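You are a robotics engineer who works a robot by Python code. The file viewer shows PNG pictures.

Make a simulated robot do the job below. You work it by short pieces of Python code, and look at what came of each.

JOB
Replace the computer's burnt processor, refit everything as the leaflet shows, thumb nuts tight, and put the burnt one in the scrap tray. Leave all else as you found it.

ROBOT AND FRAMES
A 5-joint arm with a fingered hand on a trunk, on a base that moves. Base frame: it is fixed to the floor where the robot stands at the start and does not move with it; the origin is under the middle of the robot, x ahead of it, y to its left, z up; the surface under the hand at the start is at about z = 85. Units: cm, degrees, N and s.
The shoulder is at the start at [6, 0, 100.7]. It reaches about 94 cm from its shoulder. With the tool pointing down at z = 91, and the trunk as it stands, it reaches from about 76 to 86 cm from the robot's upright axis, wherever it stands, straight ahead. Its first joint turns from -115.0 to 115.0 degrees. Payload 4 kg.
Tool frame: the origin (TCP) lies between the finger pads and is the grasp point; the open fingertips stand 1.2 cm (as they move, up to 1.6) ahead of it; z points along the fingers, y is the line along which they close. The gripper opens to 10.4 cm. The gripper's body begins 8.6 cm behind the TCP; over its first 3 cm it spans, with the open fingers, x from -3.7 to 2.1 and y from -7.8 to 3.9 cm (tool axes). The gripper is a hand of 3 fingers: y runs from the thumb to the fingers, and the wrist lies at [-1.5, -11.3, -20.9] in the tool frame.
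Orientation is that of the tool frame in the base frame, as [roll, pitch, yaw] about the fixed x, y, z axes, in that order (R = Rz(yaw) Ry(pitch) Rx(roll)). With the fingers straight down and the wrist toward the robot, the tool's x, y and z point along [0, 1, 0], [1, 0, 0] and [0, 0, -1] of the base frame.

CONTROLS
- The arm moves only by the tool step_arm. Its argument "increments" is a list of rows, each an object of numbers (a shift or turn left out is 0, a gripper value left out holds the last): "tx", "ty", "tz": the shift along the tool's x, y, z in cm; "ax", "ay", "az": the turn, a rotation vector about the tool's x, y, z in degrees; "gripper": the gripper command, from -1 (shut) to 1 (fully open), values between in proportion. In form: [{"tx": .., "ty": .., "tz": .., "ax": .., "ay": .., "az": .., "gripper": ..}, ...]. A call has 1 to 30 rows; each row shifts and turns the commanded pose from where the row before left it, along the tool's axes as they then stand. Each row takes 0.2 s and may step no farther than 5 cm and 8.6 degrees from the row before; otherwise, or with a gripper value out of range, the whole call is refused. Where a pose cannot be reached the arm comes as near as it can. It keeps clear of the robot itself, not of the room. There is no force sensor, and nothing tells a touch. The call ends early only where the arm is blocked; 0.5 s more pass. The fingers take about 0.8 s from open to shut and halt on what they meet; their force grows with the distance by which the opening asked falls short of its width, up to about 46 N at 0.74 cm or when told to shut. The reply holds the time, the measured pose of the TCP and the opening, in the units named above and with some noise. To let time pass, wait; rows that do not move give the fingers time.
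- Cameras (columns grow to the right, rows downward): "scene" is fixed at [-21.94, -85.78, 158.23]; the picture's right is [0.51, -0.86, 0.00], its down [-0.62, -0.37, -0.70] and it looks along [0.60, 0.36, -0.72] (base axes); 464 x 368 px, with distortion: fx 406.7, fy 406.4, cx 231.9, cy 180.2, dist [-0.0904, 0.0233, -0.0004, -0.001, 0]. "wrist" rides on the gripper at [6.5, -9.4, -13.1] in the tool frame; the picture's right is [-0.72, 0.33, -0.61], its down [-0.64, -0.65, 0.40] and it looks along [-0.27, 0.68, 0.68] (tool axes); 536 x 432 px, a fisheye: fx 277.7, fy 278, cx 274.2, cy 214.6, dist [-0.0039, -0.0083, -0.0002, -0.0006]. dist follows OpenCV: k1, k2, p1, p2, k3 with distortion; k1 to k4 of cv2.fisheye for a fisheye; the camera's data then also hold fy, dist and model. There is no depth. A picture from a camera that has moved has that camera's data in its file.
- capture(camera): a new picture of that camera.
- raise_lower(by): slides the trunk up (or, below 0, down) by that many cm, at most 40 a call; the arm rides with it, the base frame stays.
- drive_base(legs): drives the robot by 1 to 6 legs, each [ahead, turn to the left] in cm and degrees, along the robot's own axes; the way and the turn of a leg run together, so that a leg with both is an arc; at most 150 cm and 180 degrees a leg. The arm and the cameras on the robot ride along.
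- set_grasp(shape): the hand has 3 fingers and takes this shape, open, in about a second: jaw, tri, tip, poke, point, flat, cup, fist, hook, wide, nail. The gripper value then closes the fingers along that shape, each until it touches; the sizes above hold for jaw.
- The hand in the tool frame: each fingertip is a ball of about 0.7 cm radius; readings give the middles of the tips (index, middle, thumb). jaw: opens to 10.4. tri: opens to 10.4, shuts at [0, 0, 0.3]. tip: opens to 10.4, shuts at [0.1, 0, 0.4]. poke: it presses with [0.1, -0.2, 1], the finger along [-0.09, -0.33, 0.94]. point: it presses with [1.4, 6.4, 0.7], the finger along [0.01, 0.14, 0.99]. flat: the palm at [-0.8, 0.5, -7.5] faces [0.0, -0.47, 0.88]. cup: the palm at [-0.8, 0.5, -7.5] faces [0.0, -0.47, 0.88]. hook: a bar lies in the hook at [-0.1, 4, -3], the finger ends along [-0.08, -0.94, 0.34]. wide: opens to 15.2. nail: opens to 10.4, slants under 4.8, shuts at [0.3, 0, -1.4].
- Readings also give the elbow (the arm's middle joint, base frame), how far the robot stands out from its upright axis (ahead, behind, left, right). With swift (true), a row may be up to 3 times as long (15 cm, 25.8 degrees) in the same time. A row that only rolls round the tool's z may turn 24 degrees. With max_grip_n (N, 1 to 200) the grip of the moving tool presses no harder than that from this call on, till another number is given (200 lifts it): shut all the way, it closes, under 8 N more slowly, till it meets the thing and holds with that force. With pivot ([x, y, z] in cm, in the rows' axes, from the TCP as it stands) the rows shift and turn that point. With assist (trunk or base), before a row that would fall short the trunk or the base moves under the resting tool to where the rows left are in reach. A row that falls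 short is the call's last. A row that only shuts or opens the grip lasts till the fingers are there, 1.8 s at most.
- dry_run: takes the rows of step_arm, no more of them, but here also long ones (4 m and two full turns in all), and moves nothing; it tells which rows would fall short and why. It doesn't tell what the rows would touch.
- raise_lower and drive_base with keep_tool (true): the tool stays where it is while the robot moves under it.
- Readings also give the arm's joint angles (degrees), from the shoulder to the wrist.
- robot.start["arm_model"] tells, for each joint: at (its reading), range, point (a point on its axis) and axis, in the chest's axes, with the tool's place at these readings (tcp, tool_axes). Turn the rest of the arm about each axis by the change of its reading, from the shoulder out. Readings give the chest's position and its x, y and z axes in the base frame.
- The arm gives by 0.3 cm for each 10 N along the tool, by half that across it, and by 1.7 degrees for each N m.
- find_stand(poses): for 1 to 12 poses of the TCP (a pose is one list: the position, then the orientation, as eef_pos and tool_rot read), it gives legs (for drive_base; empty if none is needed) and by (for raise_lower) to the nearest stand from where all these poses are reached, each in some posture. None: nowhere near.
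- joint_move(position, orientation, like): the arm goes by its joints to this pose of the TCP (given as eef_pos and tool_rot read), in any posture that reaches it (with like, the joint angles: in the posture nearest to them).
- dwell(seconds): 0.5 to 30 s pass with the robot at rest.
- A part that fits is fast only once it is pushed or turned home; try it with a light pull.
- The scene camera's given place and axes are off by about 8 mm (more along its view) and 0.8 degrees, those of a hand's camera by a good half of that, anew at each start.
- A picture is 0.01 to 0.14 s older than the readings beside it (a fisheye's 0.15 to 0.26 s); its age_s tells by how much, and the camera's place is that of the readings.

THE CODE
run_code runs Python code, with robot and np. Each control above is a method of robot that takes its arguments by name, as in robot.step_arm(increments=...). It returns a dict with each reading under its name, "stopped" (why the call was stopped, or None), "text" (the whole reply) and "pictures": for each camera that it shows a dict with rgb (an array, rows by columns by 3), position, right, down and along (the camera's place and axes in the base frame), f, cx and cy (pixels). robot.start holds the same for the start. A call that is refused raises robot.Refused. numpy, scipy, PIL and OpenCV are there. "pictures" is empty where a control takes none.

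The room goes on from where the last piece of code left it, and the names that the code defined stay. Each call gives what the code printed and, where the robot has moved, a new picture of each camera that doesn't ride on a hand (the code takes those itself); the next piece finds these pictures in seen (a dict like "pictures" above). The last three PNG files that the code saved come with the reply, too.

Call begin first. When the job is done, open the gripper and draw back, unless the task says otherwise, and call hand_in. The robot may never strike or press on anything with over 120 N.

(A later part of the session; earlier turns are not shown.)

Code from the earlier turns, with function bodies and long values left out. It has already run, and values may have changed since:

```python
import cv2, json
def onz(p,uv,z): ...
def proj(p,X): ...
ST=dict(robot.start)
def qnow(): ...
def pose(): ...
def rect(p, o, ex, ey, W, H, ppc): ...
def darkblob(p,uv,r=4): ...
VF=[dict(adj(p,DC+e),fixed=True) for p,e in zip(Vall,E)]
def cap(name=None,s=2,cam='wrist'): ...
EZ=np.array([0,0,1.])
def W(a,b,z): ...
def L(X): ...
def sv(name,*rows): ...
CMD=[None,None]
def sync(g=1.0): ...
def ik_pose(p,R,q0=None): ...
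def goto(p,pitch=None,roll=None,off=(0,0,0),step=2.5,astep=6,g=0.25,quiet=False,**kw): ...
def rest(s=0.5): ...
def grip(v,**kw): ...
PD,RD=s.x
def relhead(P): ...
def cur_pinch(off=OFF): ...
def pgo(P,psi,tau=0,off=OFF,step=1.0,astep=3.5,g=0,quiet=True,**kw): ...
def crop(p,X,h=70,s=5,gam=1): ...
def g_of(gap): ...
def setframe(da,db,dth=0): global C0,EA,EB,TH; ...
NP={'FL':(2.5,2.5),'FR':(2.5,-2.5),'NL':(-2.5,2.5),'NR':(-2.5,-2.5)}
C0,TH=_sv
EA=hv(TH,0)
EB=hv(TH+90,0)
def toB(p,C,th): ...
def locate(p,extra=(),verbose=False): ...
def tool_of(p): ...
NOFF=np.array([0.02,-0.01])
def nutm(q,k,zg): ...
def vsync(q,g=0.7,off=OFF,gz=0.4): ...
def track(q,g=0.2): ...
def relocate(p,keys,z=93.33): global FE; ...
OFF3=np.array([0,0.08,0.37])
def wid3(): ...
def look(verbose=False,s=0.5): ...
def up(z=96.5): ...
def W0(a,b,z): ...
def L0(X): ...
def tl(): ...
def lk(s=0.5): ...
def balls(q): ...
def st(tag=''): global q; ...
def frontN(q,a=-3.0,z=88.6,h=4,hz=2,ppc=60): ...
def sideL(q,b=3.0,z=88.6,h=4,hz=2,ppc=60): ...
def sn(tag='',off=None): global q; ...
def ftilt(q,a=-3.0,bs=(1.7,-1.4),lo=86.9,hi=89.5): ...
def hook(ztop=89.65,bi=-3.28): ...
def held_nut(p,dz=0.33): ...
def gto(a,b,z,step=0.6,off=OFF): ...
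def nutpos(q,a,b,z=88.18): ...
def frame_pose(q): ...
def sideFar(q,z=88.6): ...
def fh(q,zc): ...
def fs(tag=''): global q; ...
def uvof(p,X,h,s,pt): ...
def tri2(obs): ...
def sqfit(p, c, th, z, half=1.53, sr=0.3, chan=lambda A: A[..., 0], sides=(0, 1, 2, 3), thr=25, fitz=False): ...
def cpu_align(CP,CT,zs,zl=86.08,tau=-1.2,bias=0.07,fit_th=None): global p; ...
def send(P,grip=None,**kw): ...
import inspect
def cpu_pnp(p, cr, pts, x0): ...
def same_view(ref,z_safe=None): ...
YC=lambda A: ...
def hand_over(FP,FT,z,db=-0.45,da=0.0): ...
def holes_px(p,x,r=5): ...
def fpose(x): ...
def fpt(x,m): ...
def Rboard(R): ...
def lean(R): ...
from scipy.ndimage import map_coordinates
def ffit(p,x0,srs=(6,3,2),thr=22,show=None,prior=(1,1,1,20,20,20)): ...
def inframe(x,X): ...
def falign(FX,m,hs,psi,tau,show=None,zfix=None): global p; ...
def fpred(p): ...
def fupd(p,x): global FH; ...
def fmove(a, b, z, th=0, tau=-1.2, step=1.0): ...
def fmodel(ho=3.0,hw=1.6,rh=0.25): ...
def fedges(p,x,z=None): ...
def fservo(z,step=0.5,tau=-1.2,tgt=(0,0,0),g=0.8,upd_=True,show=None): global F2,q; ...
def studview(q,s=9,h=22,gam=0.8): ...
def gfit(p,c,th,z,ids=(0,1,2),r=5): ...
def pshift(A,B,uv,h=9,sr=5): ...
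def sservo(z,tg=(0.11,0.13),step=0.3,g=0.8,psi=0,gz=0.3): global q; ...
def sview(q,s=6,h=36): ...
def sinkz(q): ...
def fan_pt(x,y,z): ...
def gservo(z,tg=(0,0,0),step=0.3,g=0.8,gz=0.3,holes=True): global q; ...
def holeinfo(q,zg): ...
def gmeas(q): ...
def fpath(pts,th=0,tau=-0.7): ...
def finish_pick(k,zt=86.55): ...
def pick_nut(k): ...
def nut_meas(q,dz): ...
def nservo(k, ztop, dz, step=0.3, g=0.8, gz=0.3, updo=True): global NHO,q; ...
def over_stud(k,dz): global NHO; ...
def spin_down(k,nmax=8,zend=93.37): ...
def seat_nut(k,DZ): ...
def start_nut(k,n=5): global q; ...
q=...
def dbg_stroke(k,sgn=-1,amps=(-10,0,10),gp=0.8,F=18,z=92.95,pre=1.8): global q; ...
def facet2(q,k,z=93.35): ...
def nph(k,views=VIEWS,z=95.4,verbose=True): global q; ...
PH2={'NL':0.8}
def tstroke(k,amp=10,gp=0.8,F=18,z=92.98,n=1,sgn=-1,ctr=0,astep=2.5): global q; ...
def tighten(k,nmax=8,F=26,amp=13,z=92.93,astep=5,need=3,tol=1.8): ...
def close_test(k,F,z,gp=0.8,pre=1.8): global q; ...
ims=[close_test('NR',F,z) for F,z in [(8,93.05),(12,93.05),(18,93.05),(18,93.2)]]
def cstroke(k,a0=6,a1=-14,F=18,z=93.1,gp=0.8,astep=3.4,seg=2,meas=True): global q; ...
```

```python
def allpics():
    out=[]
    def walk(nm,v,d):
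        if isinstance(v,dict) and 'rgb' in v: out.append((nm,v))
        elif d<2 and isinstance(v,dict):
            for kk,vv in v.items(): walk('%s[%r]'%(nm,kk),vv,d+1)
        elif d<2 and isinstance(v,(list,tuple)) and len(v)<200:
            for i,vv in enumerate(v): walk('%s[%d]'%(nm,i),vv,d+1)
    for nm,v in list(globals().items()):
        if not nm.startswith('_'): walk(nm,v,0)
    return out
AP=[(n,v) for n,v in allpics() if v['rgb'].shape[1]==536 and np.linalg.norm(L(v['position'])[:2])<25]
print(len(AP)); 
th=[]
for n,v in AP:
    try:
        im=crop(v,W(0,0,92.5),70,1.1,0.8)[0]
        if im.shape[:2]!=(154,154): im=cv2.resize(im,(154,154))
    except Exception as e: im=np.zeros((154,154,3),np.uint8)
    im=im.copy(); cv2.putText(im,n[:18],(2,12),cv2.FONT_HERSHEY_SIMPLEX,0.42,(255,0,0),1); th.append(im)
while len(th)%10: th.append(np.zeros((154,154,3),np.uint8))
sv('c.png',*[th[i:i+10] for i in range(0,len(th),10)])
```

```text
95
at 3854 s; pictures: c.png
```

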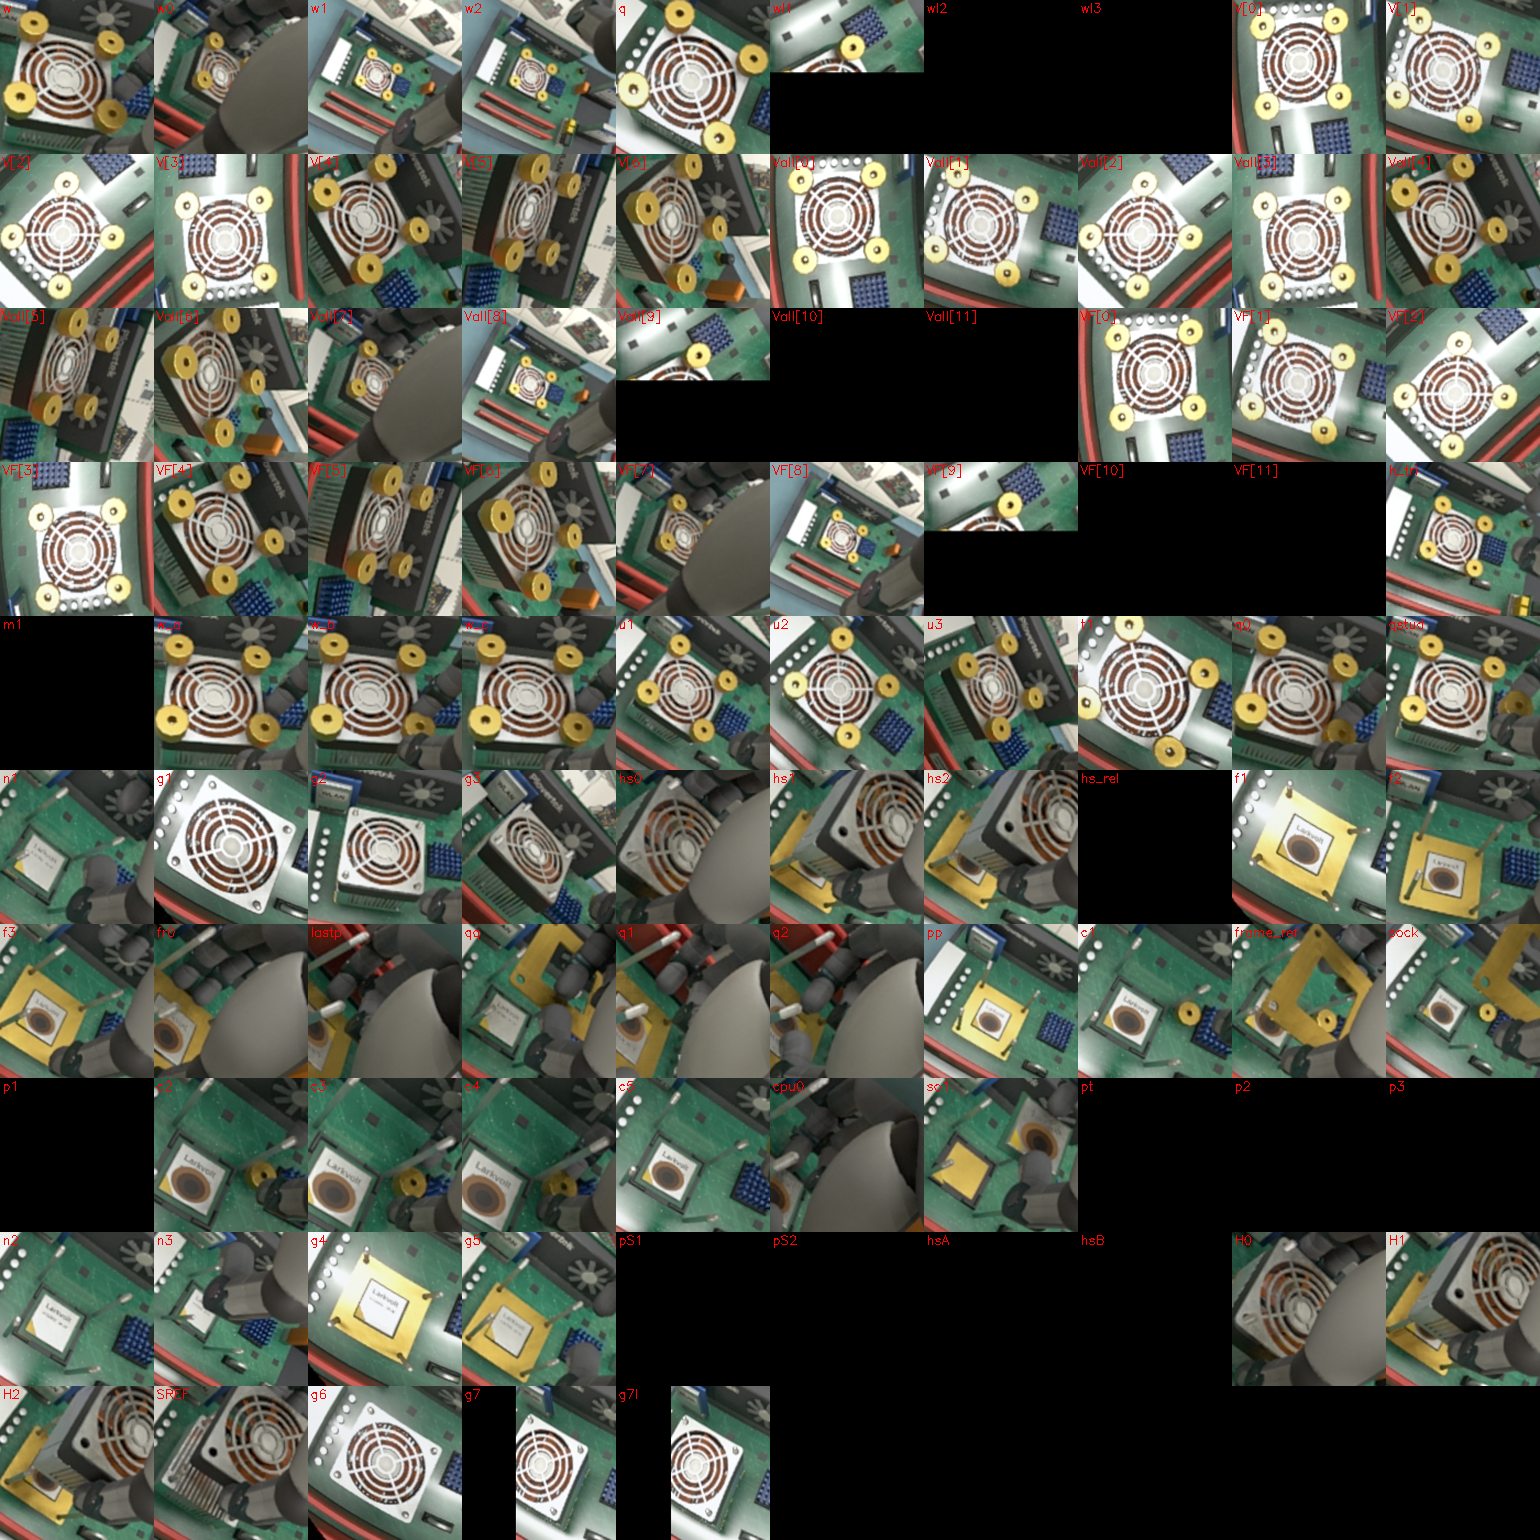

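```python
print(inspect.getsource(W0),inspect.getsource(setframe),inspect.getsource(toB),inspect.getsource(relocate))
def reloc(v):
    best=None
    for da in(0,):
        for db in(0,0.45,0.85):
            vv=dict(v); vv['position']=v['position']-EB*db+EA*da
            try: r=locate(vv)
            except Exception as e: r=None
            if r is not None and (best is None or r['n']>best['n']): best=r
    if best is not None:
        r=locate(best); best=r if r is not None and r['n']>=best['n'] else best
    return best
OLD={}
for n,v in [('VF%d'%i,VF[i]) for i in range(7)]+[(n,globals()[n]) for n in['w_a','w_b','w_c','u1','u2','u3','t1','q0','qstud']]:
    r=reloc(v)
    if r is None: print(n,None); continue
    OLD[n]=r; s=''
    for kk in['FL','FR','NL','NR']:
        try:
            m=nutm(r,kk,93.35); c=facet2(r,kk)[0]; s+=' | %s z %.2f e %.2f ph %5.1f a %4.1f'%(kk,m['z'],m['e'],np.degrees(np.angle(c))/12,abs(c))
        except Exception as e: s+=' | %s -'%kk
    print(n,r['n'],np.round(L(r['position']),0),s)
```

```text
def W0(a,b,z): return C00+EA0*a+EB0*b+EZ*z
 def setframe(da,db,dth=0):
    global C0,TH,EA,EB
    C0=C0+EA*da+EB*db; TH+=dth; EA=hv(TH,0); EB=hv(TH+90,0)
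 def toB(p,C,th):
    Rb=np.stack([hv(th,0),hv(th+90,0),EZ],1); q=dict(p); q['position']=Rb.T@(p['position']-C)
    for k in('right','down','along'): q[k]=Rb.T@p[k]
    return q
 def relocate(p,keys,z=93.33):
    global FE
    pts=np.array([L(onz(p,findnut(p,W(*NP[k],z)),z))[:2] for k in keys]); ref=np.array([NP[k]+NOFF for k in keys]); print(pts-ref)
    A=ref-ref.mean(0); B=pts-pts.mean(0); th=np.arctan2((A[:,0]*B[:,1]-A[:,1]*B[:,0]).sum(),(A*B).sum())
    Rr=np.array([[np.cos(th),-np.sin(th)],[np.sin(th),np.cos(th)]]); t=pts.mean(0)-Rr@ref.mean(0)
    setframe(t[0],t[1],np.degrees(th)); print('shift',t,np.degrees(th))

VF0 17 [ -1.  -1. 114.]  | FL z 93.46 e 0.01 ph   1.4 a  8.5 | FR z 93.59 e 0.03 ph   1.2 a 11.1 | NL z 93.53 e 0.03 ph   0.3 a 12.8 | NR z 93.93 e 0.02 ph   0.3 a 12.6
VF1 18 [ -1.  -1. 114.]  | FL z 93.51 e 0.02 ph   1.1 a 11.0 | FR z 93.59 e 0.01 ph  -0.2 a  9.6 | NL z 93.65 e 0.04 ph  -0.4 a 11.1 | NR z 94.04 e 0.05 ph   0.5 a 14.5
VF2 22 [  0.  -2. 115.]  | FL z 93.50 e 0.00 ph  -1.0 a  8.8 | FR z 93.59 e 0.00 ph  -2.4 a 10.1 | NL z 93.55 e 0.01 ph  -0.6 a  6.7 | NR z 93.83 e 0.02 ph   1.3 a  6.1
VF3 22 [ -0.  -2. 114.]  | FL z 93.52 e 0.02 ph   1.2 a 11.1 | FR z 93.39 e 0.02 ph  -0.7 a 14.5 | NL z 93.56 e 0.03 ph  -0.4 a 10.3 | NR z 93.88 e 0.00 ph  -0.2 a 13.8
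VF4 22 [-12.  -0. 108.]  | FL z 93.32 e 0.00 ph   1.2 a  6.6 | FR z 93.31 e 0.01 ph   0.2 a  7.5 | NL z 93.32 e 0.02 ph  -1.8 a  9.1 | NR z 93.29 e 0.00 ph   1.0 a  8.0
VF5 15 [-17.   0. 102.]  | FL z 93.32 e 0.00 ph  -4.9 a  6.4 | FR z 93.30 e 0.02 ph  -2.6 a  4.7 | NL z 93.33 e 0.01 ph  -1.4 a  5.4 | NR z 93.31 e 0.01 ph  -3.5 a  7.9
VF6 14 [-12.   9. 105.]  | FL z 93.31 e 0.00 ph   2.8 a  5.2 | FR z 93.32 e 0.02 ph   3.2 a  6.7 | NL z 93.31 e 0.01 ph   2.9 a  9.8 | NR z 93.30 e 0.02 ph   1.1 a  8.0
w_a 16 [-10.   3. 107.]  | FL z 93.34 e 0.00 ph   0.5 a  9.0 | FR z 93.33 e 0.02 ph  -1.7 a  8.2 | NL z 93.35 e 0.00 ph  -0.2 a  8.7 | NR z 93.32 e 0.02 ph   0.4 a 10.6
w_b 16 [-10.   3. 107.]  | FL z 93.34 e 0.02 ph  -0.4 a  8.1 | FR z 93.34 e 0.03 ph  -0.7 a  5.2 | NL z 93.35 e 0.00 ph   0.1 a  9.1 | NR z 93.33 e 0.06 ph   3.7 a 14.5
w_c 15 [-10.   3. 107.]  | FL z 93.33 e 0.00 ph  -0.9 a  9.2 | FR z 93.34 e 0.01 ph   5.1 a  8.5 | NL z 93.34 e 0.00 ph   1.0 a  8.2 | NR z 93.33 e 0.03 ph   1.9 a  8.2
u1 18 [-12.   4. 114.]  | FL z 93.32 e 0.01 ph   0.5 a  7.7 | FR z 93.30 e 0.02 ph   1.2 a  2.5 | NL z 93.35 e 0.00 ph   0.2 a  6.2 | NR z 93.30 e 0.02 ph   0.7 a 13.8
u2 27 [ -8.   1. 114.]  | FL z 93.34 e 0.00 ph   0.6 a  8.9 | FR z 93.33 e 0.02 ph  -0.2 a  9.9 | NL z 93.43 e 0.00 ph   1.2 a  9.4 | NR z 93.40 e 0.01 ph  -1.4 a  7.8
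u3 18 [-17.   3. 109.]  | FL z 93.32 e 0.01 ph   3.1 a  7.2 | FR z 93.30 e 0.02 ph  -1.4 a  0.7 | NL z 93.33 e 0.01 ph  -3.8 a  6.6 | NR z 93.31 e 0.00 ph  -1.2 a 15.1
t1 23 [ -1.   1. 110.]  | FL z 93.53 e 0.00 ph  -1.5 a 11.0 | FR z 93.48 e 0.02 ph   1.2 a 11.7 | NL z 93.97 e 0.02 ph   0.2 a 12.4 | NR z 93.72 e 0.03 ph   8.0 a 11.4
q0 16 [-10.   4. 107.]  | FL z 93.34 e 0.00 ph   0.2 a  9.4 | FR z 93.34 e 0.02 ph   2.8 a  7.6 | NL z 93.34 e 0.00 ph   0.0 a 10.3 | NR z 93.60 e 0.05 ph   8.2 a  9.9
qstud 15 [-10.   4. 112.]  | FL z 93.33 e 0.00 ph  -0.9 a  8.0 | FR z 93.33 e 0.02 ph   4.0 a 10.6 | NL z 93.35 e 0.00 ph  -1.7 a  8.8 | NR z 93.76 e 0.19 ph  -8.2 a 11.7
at 3854 s; pictures: none, as the robot has not moved
```

```python
for n in ['VF4','VF5','VF6','w_a','u3','q0']:
    a,R=tool_of(OLD[n]); qq_,_=ik_pose(a,R); print(n,L(a),round(qq_[1:4].sum(),1),round(qq_[4],1))
```

```text
VF4 [ -2.69 -10.02  98.35] 137.8 -25.1
VF5 [ -2.23  -7.02 102.1 ] 110.7 -64.5
VF6 [  2.17   1.24 100.33] 119.3 -30.9
w_a [-2.58 -2.73 93.36] 139.1 28.9
u3 [ -3.91  -2.86 100.  ] 133.1 -24.8
q0 [-2.56 -2.52 93.41] 141.7 17.4
at 3854 s; pictures: none, as the robot has not moved
```

```python
def zsurvey(names=('u3','VF4','VF6'),nrep=4,keep=None):
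    up(99); res={}
    for n in names:
        a,R=tool_of(OLD[n]); qq_,_=ik_pose(a,R); pi_,ro_=qq_[1:4].sum(),qq_[4]; old=np.array([nutm(OLD[n],kk,93.33)['z'] for kk in NP]); Z=[]
        for i in range(nrep):
            goto(a+EA*0.25*np.cos(i*1.7)+EB*0.25*np.sin(i*1.7)+EZ*0.2,pi_,ro_,quiet=True,g=0,astep=5,step=1.5); v=lk(0.6); Z.append([nutm(v,kk,93.33)['z'] for kk in NP])
        Z=np.array(Z); res[n]=Z.mean(0)-old; print(n,'n',v.get('n'),'now',np.round(Z.mean(0),3).tolist(),'sd',np.round(Z.std(0),3).tolist(),'old',np.round(old,3).tolist())
        if keep is not None: keep[n]=v
    D=np.mean(list(res.values()),0); print({kk:round(float(d),3) for kk,d in zip(NP,D)})
    goto(W(0,-2,101),PD,RD,quiet=True,astep=5); return D
NEW={}; zsurvey(keep=NEW)
sv('c.png',[crop(v['VF6'],W(0,0,92.5),65,5,0.8)[0] for v in (NEW,OLD)])
```

```text
u3 n 19 now [93.348, 93.34, 93.332, 93.318] sd [0.005, 0.007, 0.006, 0.011] old [93.32, 93.302, 93.327, 93.314]
VF4 n 20 now [93.345, 93.337, 93.326, 93.307] sd [0.007, 0.008, 0.006, 0.008] old [93.323, 93.31, 93.325, 93.288]
VF6 n 18 now [93.34, 93.332, 93.325, 93.318] sd [0.006, 0.002, 0.002, 0.005] old [93.307, 93.316, 93.31, 93.304]
{'FL': 0.028, 'FR': 0.027, 'NL': 0.007, 'NR': 0.012}
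at 3877 s; pictures: scene, c.png
```

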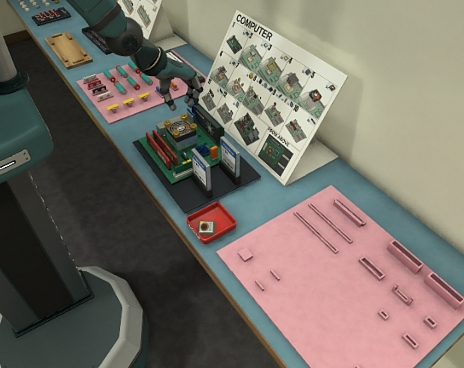

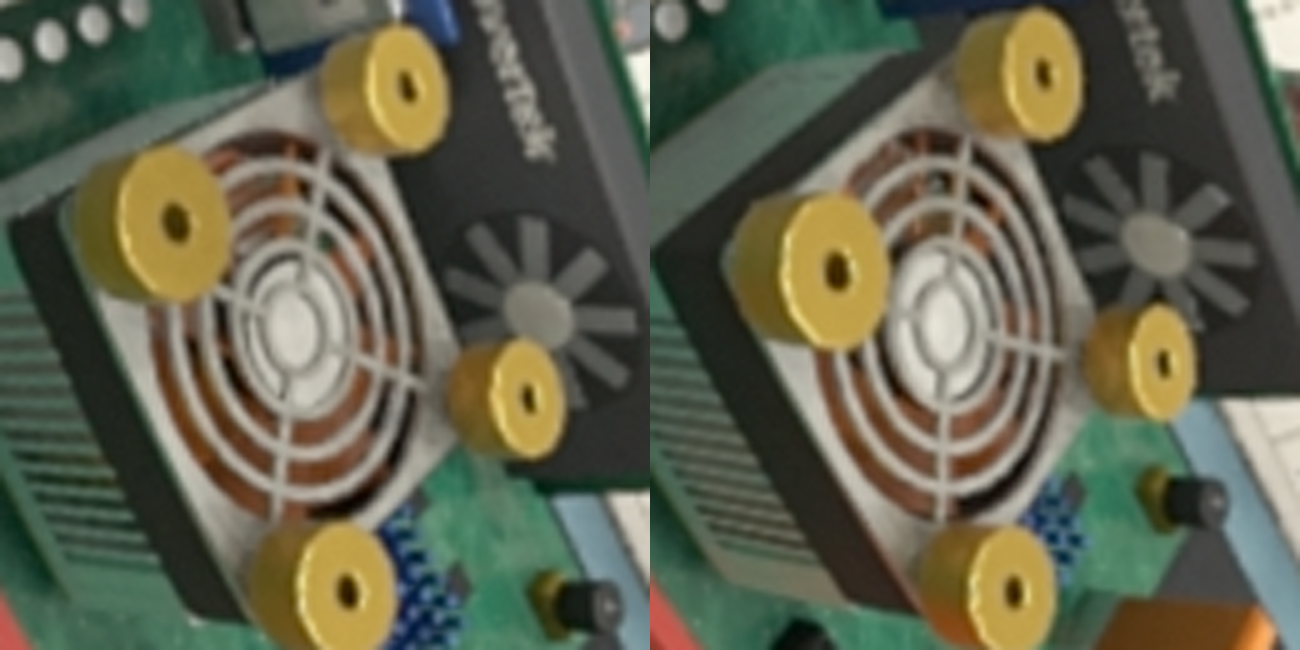

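```python
k='FL'; pgo(W(*NP[k],97),relhead(W(*NP[k],97)),off=OFF3,step=1.5); PH2[k]=nph(k); tot=0
for i in range(6):
    d,done=cstroke(k,z=93.12); tot+=d
print(tot)
```

```text
FL ph -12.1 amp 11.3 [(-12.2, 12.1), (-12.1, 12.2), (-12.2, 9.6)]
FL F 18 stroke 20.0 [(1.23, 0.01), (1.1, 0.03), (0.92, 0.01)] | ph -12.9 turned 0.8 corr [-0.07 -0.19 -0.06]
FL F 18 stroke 20.0 [(1.0, -0.13), (0.93, -0.04), (0.84, 0.06)] | ph -5.5 turned 22.6 corr [ 0.03  0.08 -0.02]
FL F 18 stroke 20.0 [(0.89, 0.15), (0.97, -0.12), (0.93, -0.28)] | ph -10.9 turned 5.4 corr [0.03 0.06 0.05]
FL F 18 stroke 20.0 [(0.94, 0.14), (0.73, 0.04), (0.79, -0.13)] | ph -10.9 turned -0.1 corr [0.04 0.05 0.02]
FL F 18 stroke 20.0 [(0.94, 0.1), (0.94, -0.08), (0.79, -0.13)] | ph -12.7 turned 1.8 corr [ 0.08 -0.08  0.07]
FL F 18 stroke 20.0 [(0.94, 0.14), (0.94, -0.09), (0.89, -0.15)] | ph -13.3 turned 0.6 corr [-0.01  0.09  0.05]
31.19222690398586
at 3974 s; pictures: scene
```

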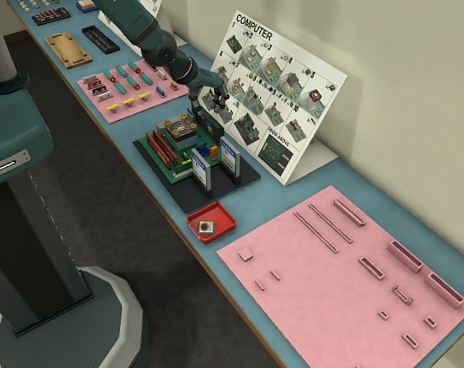

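```python
D=zsurvey(nrep=5)
```

```text
u3 n 20 now [93.34, 93.329, 93.324, 93.307] sd [0.005, 0.007, 0.007, 0.01] old [93.343, 93.322, 93.358, 93.34]
VF4 n 20 now [93.338, 93.336, 93.328, 93.308] sd [0.006, 0.005, 0.01, 0.015] old [93.348, 93.335, 93.361, 93.324]
VF6 n 18 now [93.333, 93.332, 93.319, 93.317] sd [0.004, 0.004, 0.005, 0.004] old [93.326, 93.329, 93.333, 93.317]
{'FL': -0.002, 'FR': 0.004, 'NL': -0.027, 'NR': -0.017}
at 4000 s; pictures: scene
```

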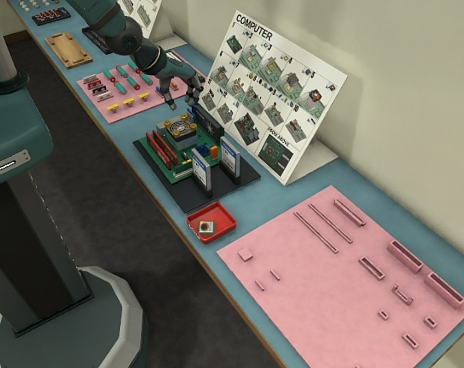

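```python
OLDZ={'u3':[93.32,93.302,93.327,93.314],'VF4':[93.323,93.31,93.325,93.288],'VF6':[93.307,93.316,93.31,93.304]}
OLDP={n:(L(tool_of(OLD[n])[0]),ik_pose(*tool_of(OLD[n]))[0]) for n in OLDZ}
def zsurvey(nrep=5):
    up(99); res=[]
    for n in OLDZ:
        a,qq_=OLDP[n]; pi_,ro_=qq_[1:4].sum(),qq_[4]; Z=[]
        for i in range(nrep):
            goto(W(*a)+EA*0.25*np.cos(i*1.7)+EB*0.25*np.sin(i*1.7)+EZ*0.2,pi_,ro_,quiet=True,g=0,astep=5,step=1.5); v=lk(0.6); Z.append([nutm(v,kk,93.33)['z'] for kk in NP])
        res.append(np.mean(Z,0)-OLDZ[n])
    D=np.mean(res,0); print('above first height',{kk:round(float(d),3) for kk,d in zip(NP,D)})
    goto(W(0,-2,101),PD,RD,quiet=True,astep=5); return D
def cstroke(k,a0=6,a1=-14,F=18,z=93.1,gp=0.8,astep=3.4,seg=2,meas=True,wmin=0.55):
    global q
    P=W(*(np.array(NP[k])+NOFF),z); h0=relhead(P); X=CMD[0]+CMD[1]@OFF3; sg=np.sign(a1-a0)
    if X[2]>z+0.5:
        pgo(np.array([P[0],P[1],min(X[2],97)]),h0+a0,off=OFF3,astep=5.5,step=1.5); pgo(P+[0,0,1.3],h0+a0,off=OFF3,step=0.8); q=look(); vsync(q,0.8,OFF3); track(q,0.2)
    for it in range(4):
        P=W(*(np.array(NP[k])+NOFF),z); pgo(P,h0+a0,off=OFF3,step=0.5,astep=5.5); q=look(); a,R=tool_of(q); e=a+R@OFF3-P
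        if np.linalg.norm(e[:2])<0.1 and abs(e[2])<0.12: break
        vsync(q,0.6,OFF3,0.5)
    xs=lambda: (wid3(),round(float(ST['fingertips'][2][0]),2),round(float(np.mean(np.array(ST['fingertips'])[:2,0])),2))
    grip(g_of(1.8),max_grip_n=F); grip(g_of(gp),max_grip_n=F); log=[xs()]; done=0
    if wid3()>wmin:
        for s in range(1,seg+1):
            pgo(P,h0+a0+(a1-a0)*s/seg,off=OFF3,astep=astep); log.append(xs()); done=abs(a0-a1)*s/seg
            if wid3()<wmin-0.15: break
    grip(g_of(2.65))
    if not meas: print(k,log,done); return None,done
    ph=nph(k,verbose=False); d=(sg*(ph-PH2[k])+5)%30-5; PH2[k]=ph
    print(k,'F',F,'stroke',done*sg,log,'| ph %.1f turned %.1f'%(ph,d),'corr',q['corr'][[0,1,5]]); return d,done
for F in [26,26,34,34]: cstroke('FL',F=F,z=93.12)
```

```text
FL F 26 stroke -20.0 [(0.71, 0.03, 0.01), (0.89, -0.06, 0.01), (0.8, -0.23, -0.04)] | ph -14.5 turned 1.2 corr [-0.04 -0.07 -0.02]
FL F 26 stroke -20.0 [(0.85, 0.15, 0.03), (0.8, -0.13, -0.01), (0.81, -0.1, -0.04)] | ph -14.4 turned -0.1 corr [-0.06 -0.07 -0.05]
FL F 34 stroke 0 [(0.02, 0.33, 0.18)] | ph 0.4 turned 15.1 corr [-0.05  0.03  0.02]
FL F 34 stroke 0 [(-0.01, -0.02, -0.06)] | ph 5.0 turned -4.5 corr [ 0.03 -0.03  0.05]
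at 4061 s; pictures: scene
```

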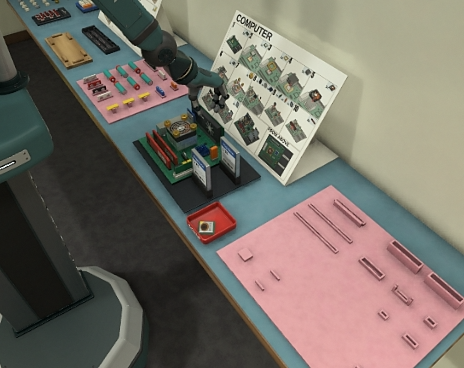

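```python
for F in [20,20,20,24]: cstroke('FL',F=F,z=93.12)
```

```text
FL F 20 stroke -20.0 [(0.91, 0.04, -0.02), (0.84, -0.12, -0.06), (0.83, -0.08, -0.07)] | ph -9.5 turned 14.5 corr [-0.04 -0.09 -0.01]
FL F 20 stroke -20.0 [(0.99, 0.15, 0.02), (0.95, -0.02, -0.01), (0.75, -0.09, 0.02)] | ph -14.8 turned 5.3 corr [-0.07 -0.    0.03]
FL F 20 stroke -10.0 [(0.89, 0.07, -0.04), (0.07, 0.08, -0.07)] | ph -14.4 turned -0.4 corr [-0.04 -0.09  0.04]
FL F 24 stroke -10.0 [(0.85, 0.07, -0.13), (0.1, 0.06, -0.11)] | ph -12.6 turned -1.8 corr [-0.04  0.05  0.06]
at 4121 s; pictures: scene
```

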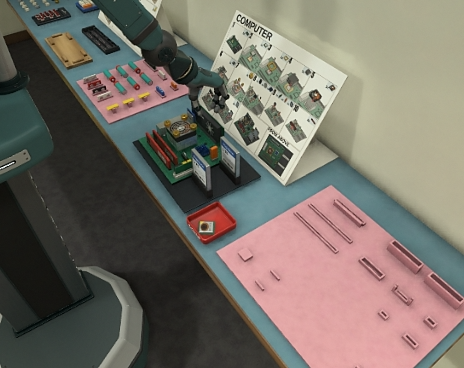

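```python
cstroke('FL',F=16,z=93.08)
for F in [4,7,11]:
    d,_=cstroke('FL',a0=-8,a1=10,F=F,z=93.08)
    if d>5: break
```

```text
FL F 16 stroke -20.0 [(0.83, 0.04, -0.02), (0.97, -0.05, -0.01), (0.98, -0.07, -0.07)] | ph -14.7 turned 2.1 corr [ 0.   -0.03 -0.08]
FL F 4 stroke 18.0 [(1.18, 0.03, 0.01), (1.22, 0.17, 0.01), (1.23, 0.17, 0.01)] | ph -13.9 turned 0.8 corr [ 0.02 -0.01  0.02]
FL F 7 stroke 18.0 [(1.13, -0.02, 0.01), (1.06, 0.11, -0.04), (1.18, 0.05, -0.01)] | ph -12.7 turned 1.2 corr [-0.12 -0.06  0.03]
FL F 11 stroke 18.0 [(1.02, -0.07, -0.03), (1.05, 0.21, -0.06), (1.01, 0.21, -0.11)] | ph -5.2 turned 7.5 corr [-0.08  0.13 -0.02]
at 4191 s; pictures: scene
```

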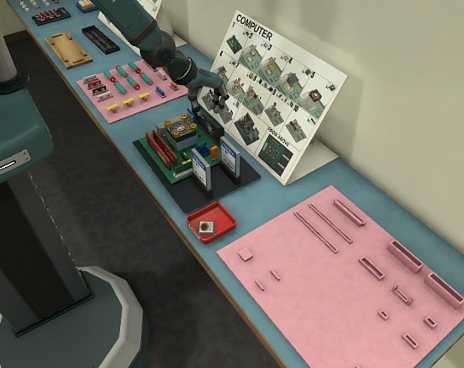

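```python
def home(k,F=17,z=93.08,nmax=10,need=2):
    small=0; tot=0
    for i in range(nmax):
        d,done=cstroke(k,F=F,z=z,wmin=0.65); tot+=d
        small=small+1 if (abs(d)<1.1 and done==20) else 0
        if small>=need: print(k,'home at',round(PH2[k],1),'total',round(tot,1)); return True
    return False
home('FL')
k='FR'; PH2[k]=nph(k); home(k)
```

```text
FL F 17 stroke -20.0 [(0.97, 0.06, 0.02), (0.8, -0.13, -0.03), (0.71, -0.12, -0.01)] | ph -10.9 turned 5.7 corr [ 0.08 -0.04 -0.01]
FL F 17 stroke -20.0 [(1.02, 0.03, -0.07), (0.84, 0.02, -0.04), (0.77, -0.09, 0.01)] | ph -11.9 turned 1.0 corr [0.06 0.09 0.03]
FL F 17 stroke -20.0 [(1.03, 0.1, -0.08), (0.91, -0.11, -0.06), (0.85, -0.2, -0.05)] | ph -13.2 turned 1.3 corr [ 0.04 -0.06  0.03]
FL F 17 stroke -20.0 [(0.92, 0.13, -0.11), (0.85, -0.14, -0.03), (0.77, -0.17, -0.03)] | ph 14.7 turned 2.1 corr [-0.02 -0.02  0.05]
FL F 17 stroke -20.0 [(0.98, 0.04, -0.1), (0.81, 0.08, -0.03), (0.85, -0.25, 0.02)] | ph 14.3 turned 0.4 corr [-0.07 -0.02 -0.02]
FL F 17 stroke -20.0 [(0.88, 0.07, -0.04), (0.85, -0.04, 0.01), (0.84, -0.24, -0.04)] | ph 13.5 turned 0.8 corr [-0.   -0.1  -0.01]
FL home at 13.5 total 11.3
FR ph -4.9 amp 11.1 [(-5.7, 12.1), (-4.2, 9.9), (-4.5, 11.6)]
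FR F 17 stroke -20.0 [(1.08, 0.03, -0.07), (0.93, -0.12, -0.03), (0.9, -0.2, -0.02)] | ph -7.2 turned 2.4 corr [-0.12  0.01  0.01]
FR F 17 stroke -20.0 [(1.1, 0.08, -0.04), (0.88, 0.05, -0.07), (0.88, -0.12, -0.02)] | ph -7.9 turned 0.7 corr [ 0.01  0.09 -0.01]
FR F 17 stroke -20.0 [(1.03, 0.11, 0.01), (0.95, 0.01, 0.01), (0.95, -0.2, 0.05)] | ph -8.6 turned 0.7 corr [-0.04 -0.04 -0.12]
FR home at -8.6 total 3.7
at 4344 s; pictures: scene
```

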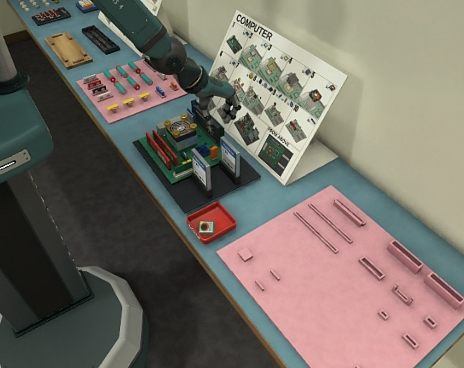

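```python
for Ls in [26,32,38]:
    cstroke('FR',a0=Ls/2-2,a1=-Ls/2-2,F=16,z=93.06,seg=4,wmin=0.65)
```

```text
FR F 16 stroke -26.0 [(1.14, 0.14, -0.05), (0.99, 0.14, -0.11), (0.97, 0.0, -0.05), (0.87, -0.12, -0.09), (0.85, -0.12, -0.11)] | ph -10.6 turned 2.0 corr [-0.02  0.01 -0.07]
FR F 16 stroke -32.0 [(1.01, -0.04, -0.1), (1.02, 0.0, -0.01), (0.9, -0.02, -0.01), (0.94, 0.03, -0.01), (0.98, 0.01, -0.01)] | ph 4.4 turned 15.0 corr [-0.    0.12 -0.04]
FR F 16 stroke -38.0 [(0.96, 0.02, -0.05), (0.95, -0.09, 0.01), (0.95, -0.09, 0.01), (0.82, -0.15, -0.01), (0.93, 0.08, -0.02)] | ph 9.6 turned 24.8 corr [0.04 0.1  0.09]
at 4400 s; pictures: scene
```

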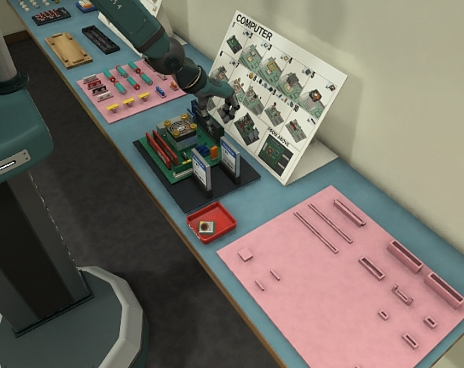

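```python
cstroke('FR',F=6,z=93.08,seg=4); cstroke('FR',F=16,z=93.08,seg=4); D=zsurvey()
```

```text
FR F 6 stroke -20.0 [(1.29, -0.03, 0.04), (1.25, -0.03, 0.1), (1.14, 0.06, 0.04), (1.14, -0.03, 0.0), (1.18, -0.05, -0.06)] | ph 9.6 turned 0.0 corr [ 0.05 -0.17 -0.  ]
FR F 16 stroke -20.0 [(1.1, 0.12, -0.01), (0.88, -0.08, -0.04), (1.02, -0.14, -0.01), (0.96, -0.14, -0.01), (0.96, -0.13, -0.01)] | ph 9.1 turned 0.5 corr [-0.14 -0.08  0.01]
OFF by [ 4.12 -1.81 -0.28]
time: 4439.7
eef_pos: [42.1, -36.36, 99.92]
tool_rot: [174.8, 9.5, 69.9]
finger_gap: 2.85
shape: tri
fingertips: [[0.91, 1.97, 0.34], [-0.75, 2.03, 0.39], [0.03, -2.18, 0.36]]
joint angles: [-84.5, 29.5, 0.0, 124.8, 0.0, -17.3, -13.9]
elbow: [14.03, -20.89, 149.99]
out of reach, approached as far as the arm can: row 6 (row 6: the arm can't take that pose from this posture; short by 0.8 cm and 2.0 degrees)
joints allow a turn about the tool's z of: [0.0, 0.0]
trunk travel left (down, up): [-73.7, 25.3]
robot x, y, heading: [-0.54, -4.85, -115.1]
stands out: [28.6, 28.6, 57.5, 32.6]
chest position: [-0.43, -4.98, 122.45]
chest axes: [[-0.4218, -0.9067, -0.0001], [0.9067, -0.4218, -0.0004], [0.0004, -0.0003, 1.0]]
Traceback (most recent call last):
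  File "code313", line 1, in <module>
    cstroke('FR',F=6,z=93.08,seg=4); cstroke('FR',F=16,z=93.08,seg=4); D=zsurvey()
                                                                         ~~~~~~~^^
  File "code308", line 8, in zsurvey
    goto(W(*a)+EA*0.25*np.cos(i*1.7)+EB*0.25*np.sin(i*1.7)+EZ*0.2,pi_,ro_,quiet=True,g=0,astep=5,step=1.5); v=lk(0.6); Z.append([nutm(v,kk,93.33)['z'] for kk in NP])
    ~~~~^^^^^^^^^^^^^^^^^^^^^^^^^^^^^^^^^^^^^^^^^^^^^^^^^^^^^^^^^^^^^^^^^^^^^^^^^^^^^^^^^^^^^^^^^^^^^^^^^^
  File "code21", line 36, in goto
    r=send(path(p,pitch,roll,off,step,astep),**kw)
  File "code182", line 9, in send
    print('OFF by',L(pose()[0])-L(CMD[0])); print(r['text']); sync(); raise Exception('off')
                                                                      ^^^^^^^^^^^^^^^^^^^^^^
Exception: off
at 4440 s; pictures: scene
```

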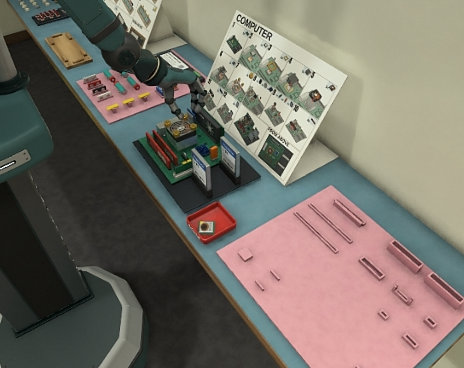

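```python
sync(); print(qnow(),L(pose()[0])); goto(W(2,-4,100.5),PD,RD,astep=4,step=1.2); D=zsurvey()
```

```text
[-84.5  29.5 124.8 -17.3 -13.9] [ 0.49 -4.67 99.92]
at [  2.07  -3.88 100.45] err [ 0.07  0.12 -0.05] rerr [ 0.08  0.   -0.22] q [-84.4  30.6 117.9  -5.3   0. ] gap 2.85
above first height {'FL': 0.019, 'FR': 0.02, 'NL': 0.006, 'NR': 0.008}
at 4466 s; pictures: scene
```

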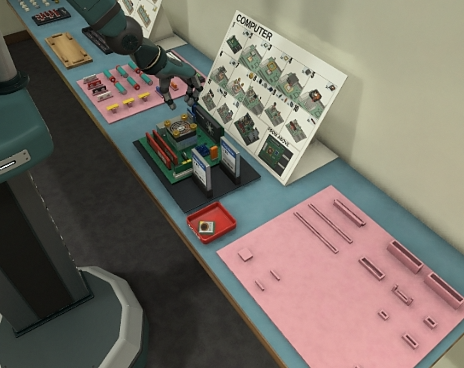

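```python
tot=0
for i in range(6):
    d,done=cstroke('FR',a0=16,a1=-20,F=16,z=93.06,seg=4,wmin=0.65); tot+=d
print(tot)
```

```text
FR F 16 stroke 0 [(0.22, 0.08, -0.11)] | ph 7.2 turned 1.9 corr [-0.09 -0.01  0.04]
FR F 16 stroke -36.0 [(1.04, -0.01, -0.05), (0.98, -0.01, 0.05), (0.9, -0.01, 0.02), (0.98, -0.11, 0.02), (0.76, -0.19, 0.02)] | ph 4.8 turned 2.5 corr [0.01 0.16 0.02]
FR F 16 stroke -36.0 [(1.02, 0.05, 0.05), (0.97, 0.03, 0.0), (0.96, 0.09, -0.03), (0.96, 0.09, 0.0), (0.98, -0.06, 0.0)] | ph 4.2 turned 0.6 corr [ 0.1  -0.05  0.07]
FR F 16 stroke -36.0 [(1.06, -0.02, 0.01), (1.1, -0.02, 0.0), (0.9, 0.01, 0.07), (0.94, 0.01, 0.03), (0.83, 0.22, -0.01)] | ph -1.0 turned 5.1 corr [0.02 0.13 0.01]
FR F 16 stroke 0 [(0.24, -0.07, -0.15)] | ph -0.5 turned -0.5 corr [ 0.06 -0.06  0.05]
FR F 16 stroke -36.0 [(1.0, -0.04, -0.04), (1.06, -0.08, -0.04), (1.07, -0.08, 0.01), (0.94, 0.17, 0.05), (0.83, 0.28, -0.01)] | ph -14.7 turned 14.2 corr [0.   0.04 0.13]
23.79992268503507
at 4568 s; pictures: scene
```

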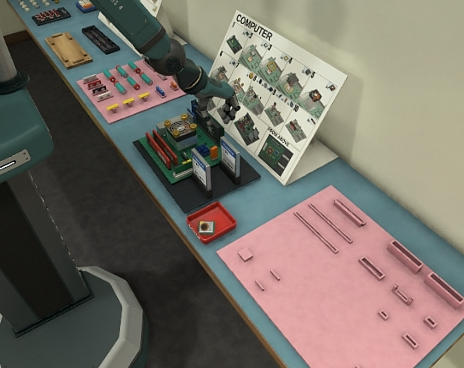

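```python
def nut_tex(k,n=6,views=((3,-3,0),),z=None,ppc=60):
    global q
    P=W(*(np.array(NP[k])+NOFF),z or (95.0 if k[0]=='N' else 95.6)); acc=[]
    X=CMD[0]+CMD[1]@OFF3
    if X[2]<P[2]-0.5:
        _,ps,_=cur_pinch(); pgo(np.array([X[0],X[1],P[2]]),ps,off=OFF3,step=0.7)
    for da,db,dh in views:
        for i in range(n):
            Y=P+EA*(da+0.2*np.cos(2.1*i))+EB*(db+0.2*np.sin(2.1*i)); pgo(Y,relhead(Y)+dh,off=OFF3,astep=5.5,step=1.5); q=lk(0.5)
            Xc=onz(q,darkblob(q,proj(q,W(*(np.array(NP[k])+NOFF),93.34))[0],4),93.34)
            acc.append(rect(q,Xc+EA*1.1+EB*1.1,-EB,-EA,2.2,2.2,ppc).astype(float))
    return np.mean(acc,0)
def enh(A,gain=9):
    g=A[...,:2].mean(-1); yy,xx=np.mgrid[:g.shape[0],:g.shape[1]]; c=g.shape[0]/2-0.5; r=np.hypot(yy-c,xx-c)/(g.shape[0]/2.2); m=(r>0.33)&(r<0.78)
    B=np.c_[np.ones(m.sum()),xx[m]-c,yy[m]-c]; co=np.linalg.lstsq(B,g[m],rcond=None)[0]; D=(g-co[0]-co[1]*(xx-c)-co[2]*(yy-c))*m
    return D,np.dstack([np.clip(128+gain*D*150/co[0],0,255)]*3).astype(np.uint8)
T1=nut_tex('FR'); T2=nut_tex('FR',views=((1.5,-1.5,-15),)); T3=nut_tex('NL')
ims=[[cv2.resize(np.clip(T,0,255).astype(np.uint8),None,fx=3,fy=3,interpolation=cv2.INTER_CUBIC) for T in (T1,T2,T3)],[cv2.resize(enh(T,14)[1],None,fx=3,fy=3) for T in (T1,T2,T3)]]; sv('c.png',*ims)
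```

```text
at 4589 s; pictures: scene, c.png
```

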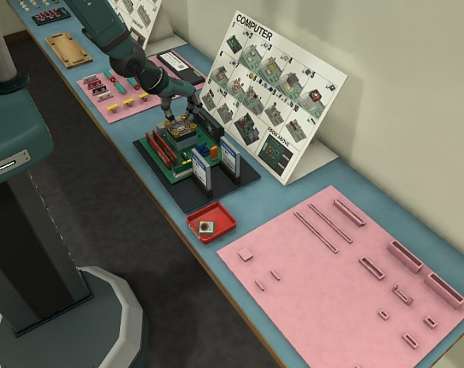

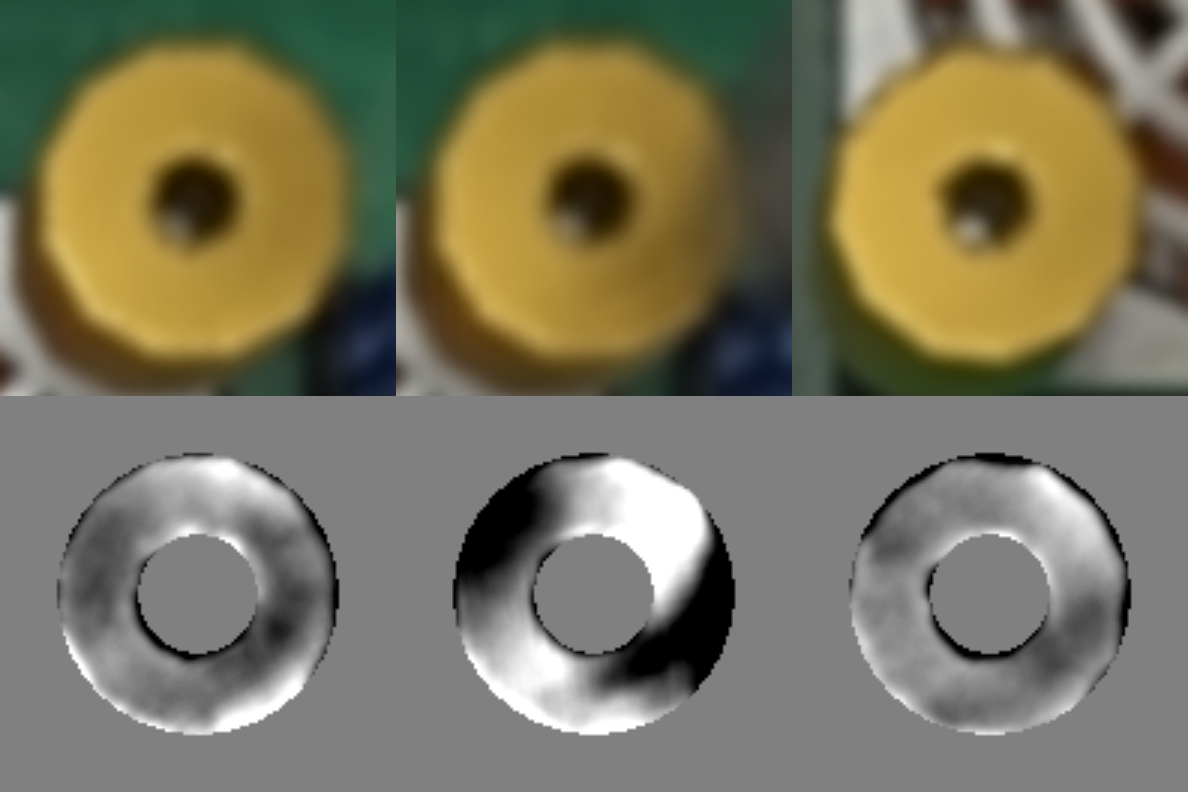

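```python
up(99); goto(W(0,-3,100.5),PD,RD,astep=4,step=1.2,quiet=True); D=zsurvey(6)
```

```text
above first height {'FL': 0.018, 'FR': 0.016, 'NL': 0.004, 'NR': 0.006}
at 4619 s; pictures: scene
```

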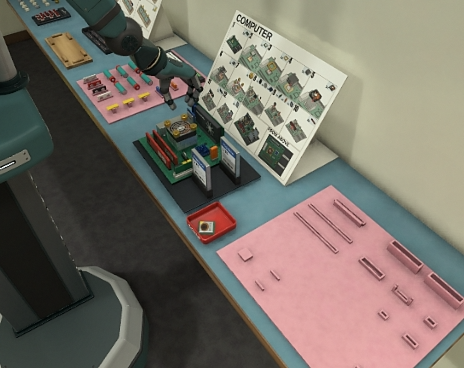

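```python
def nut_pol(k,n=12,view=(4,-3.6),z=96.0):
    global q
    P=W(*(np.array(NP[k])+NOFF),z); acc=[]; cs=[]
    X=CMD[0]+CMD[1]@OFF3
    if X[2]<P[2]-0.5:
        _,ps,_=cur_pinch(); pgo(np.array([X[0],X[1],P[2]]),ps,off=OFF3,step=0.7)
    Y=P+EA*view[0]+EB*view[1]; pgo(Y,relhead(Y),off=OFF3,astep=5.5,step=1.5); rest(0.6)
    t=np.radians(np.arange(0,360,3)); rs=np.linspace(0.38,0.74,10)
    for i in range(n):
        v=cap(); 
        if i%4==0: q=locate(v)
        else: q=dict(q); q['rgb']=v['rgb']
        X=W(*(np.array(NP[k])+NOFF),93.34); im=q['rgb'].astype(float)
        Pp=X+rs[:,None,None]*(np.cos(t)[None,:,None]*EA+np.sin(t)[None,:,None]*EB); uv=proj(q,Pp.reshape(-1,3))
        A=map_coordinates(im[...,:2].mean(-1),[uv[:,1],uv[:,0]],order=1).reshape(len(rs),-1); acc.append(A/A.mean()*170); cs.append(facet2(q,k)[0])
    return np.array(acc),np.degrees(np.angle(np.mean(cs)))/12
def hp(A):
    F=np.fft.rfft(A,axis=-1); F[...,:3]=0; F[...,20:]=0; return np.fft.irfft(F,axis=-1)
PO={kk:nut_pol(kk) for kk in ['NL','NR','FR','FL']}
ims=[]
for kk,(A,ph) in PO.items():
    H=hp(A); print(kk,'ph %.1f'%ph,'signal %.2f'%H.mean(0).std(),'noise %.2f'%((H[::2].mean(0)-H[1::2].mean(0)).std()/2))
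    ims.append(np.dstack([np.clip(128+40*cv2.resize(H.mean(0),None,fx=9,fy=12),0,255)]*3).astype(np.uint8)); ims.append(np.zeros((6,1080,3),np.uint8))
sv('c.png',*ims)
```

```text
NL ph 8.2 signal 1.61 noise 0.09
NR ph 14.2 signal 2.01 noise 0.10
FR ph -14.9 signal 2.20 noise 0.11
FL ph 13.8 signal 1.81 noise 0.10
at 4626 s; pictures: scene, c.png
```

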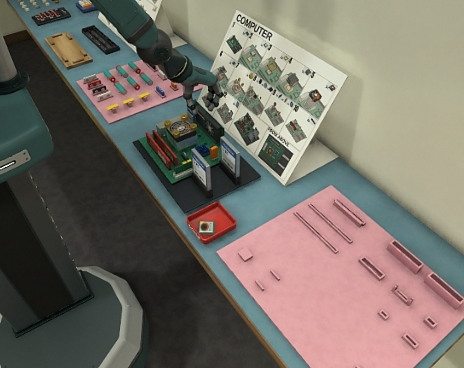

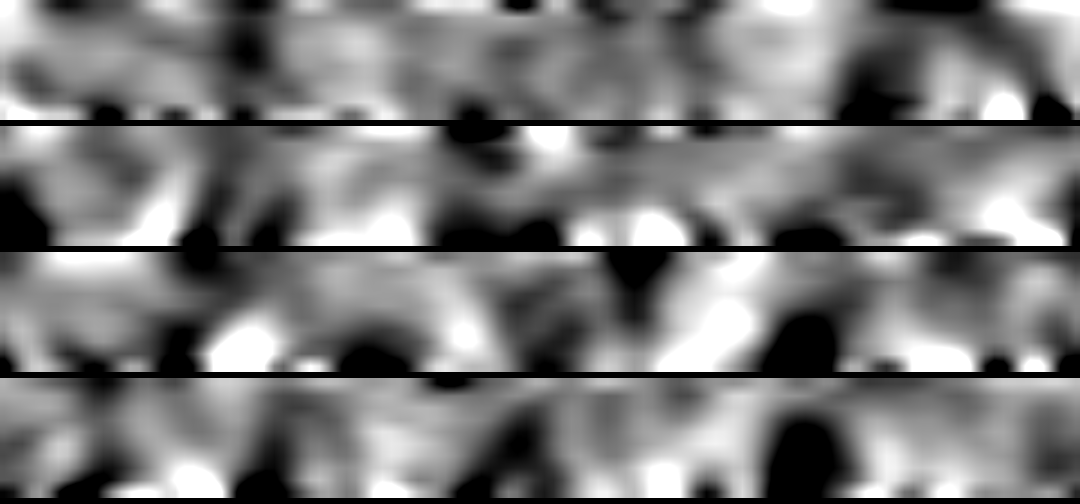

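```python
def texturn(k,n=6,verbose=True):
    A0,ph0=PO[k]; A1,ph1=nut_pol(k,n); a=hp(A0.mean(0))[1:8]; b=hp(A1.mean(0))[1:8]
    cc=np.array([(np.roll(a,-s,axis=1)*b).sum() for s in range(120)])/np.sqrt((a*a).sum()*(b*b).sum())
    d0=(ph0-ph1+15)%30-15; cand=[d0+30*j for j in(-2,-1,0,1,2,3)]; sc=[float(np.interp((c/3)%120,np.arange(121),np.r_[cc,cc[0]])) for c in cand]; j=int(np.argmax(sc))
    PO[k]=(A1,ph1); PH2[k]=ph1
    if verbose: print('   ',k,'ph %.1f turned cw %.1f'%(ph1,cand[j]),'scores',np.round(sc,2).tolist(),'peak',(cc.argmax()*3+180)%360-180)
    return cand[j],sc[j]
texturn('FR')
for i in range(3):
    cstroke('FR',a0=16,a1=-20,F=16,z=93.06,seg=4,wmin=0.65,meas=False); texturn('FR')
```

```text
FR ph -15.0 turned cw 0.1 scores [-0.08, -0.26, 0.21, 0.12, -0.22, 0.02] peak 12
FR [(0.96, 0.11, -0.02), (0.82, -0.07, 0.08), (0.77, -0.26, -0.01), (0.77, -0.26, -0.01), (0.88, 0.01, -0.0)] 36.0
    FR ph -4.4 turned cw -10.6 scores [-0.33, 0.16, 0.27, -0.08, -0.29, 0.13] peak -132
FR [(1.07, 0.04, 0.01), (1.03, -0.05, -0.01), (0.89, -0.11, -0.06), (0.85, -0.26, -0.06), (0.75, -0.26, -0.1)] 36.0
    FR ph -4.3 turned cw -0.1 scores [-0.29, 0.01, 0.17, 0.01, -0.22, -0.09] peak -12
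FR [(1.1, 0.13, 0.02), (1.0, -0.03, -0.06), (0.92, -0.1, -0.02), (0.92, -0.22, 0.01), (0.94, -0.22, -0.05)] 36.0
    FR ph -4.8 turned cw 30.5 scores [-0.03, -0.13, 0.08, 0.3, -0.49, 0.09] peak 21
at 4672 s; pictures: scene
```

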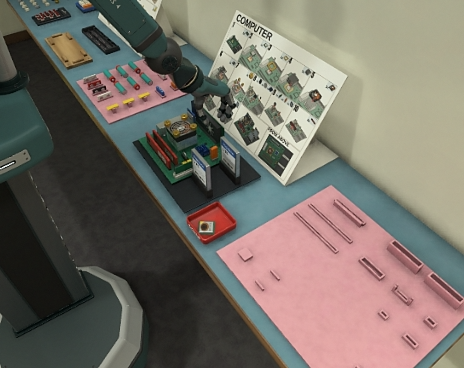

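```python
for i in range(6): cstroke('FR',a0=17,a1=-22,F=17,z=93.06,seg=3,wmin=0.65)
up(99); goto(W(0,-3,100.5),PD,RD,astep=4,step=1.2,quiet=True); D=zsurvey(6)
```

```text
FR F 17 stroke 0 [(0.27, 0.21, -0.08)] | ph -4.8 turned -0.0 corr [0.08 0.05 0.  ]
FR F 17 stroke 0 [(0.64, 0.15, -0.05)] | ph -5.5 turned 0.7 corr [-0.   -0.06  0.04]
FR F 17 stroke -39.0 [(1.11, -0.11, -0.06), (0.92, -0.02, 0.0), (0.92, -0.14, -0.02), (0.77, -0.08, -0.1)] | ph -9.6 turned 4.2 corr [0.   0.04 0.04]
FR F 17 stroke -39.0 [(1.09, -0.01, -0.05), (0.97, -0.01, 0.01), (0.81, 0.0, 0.01), (0.8, -0.12, 0.01)] | ph -10.0 turned 0.4 corr [-0.05  0.    0.04]
FR F 17 stroke -39.0 [(1.19, 0.0, -0.11), (0.93, -0.11, 0.01), (0.88, -0.02, 0.01), (0.87, 0.06, 0.01)] | ph -11.5 turned 1.5 corr [-0.03 -0.1   0.12]
FR F 17 stroke -39.0 [(1.03, -0.14, -0.03), (0.94, -0.14, 0.04), (0.81, 0.03, -0.02), (0.83, -0.13, 0.04)] | ph -11.8 turned 0.3 corr [ 0.01 -0.01  0.1 ]
above first height {'FL': 0.019, 'FR': 0.011, 'NL': 0.003, 'NR': 0.01}
at 4799 s; pictures: scene
```

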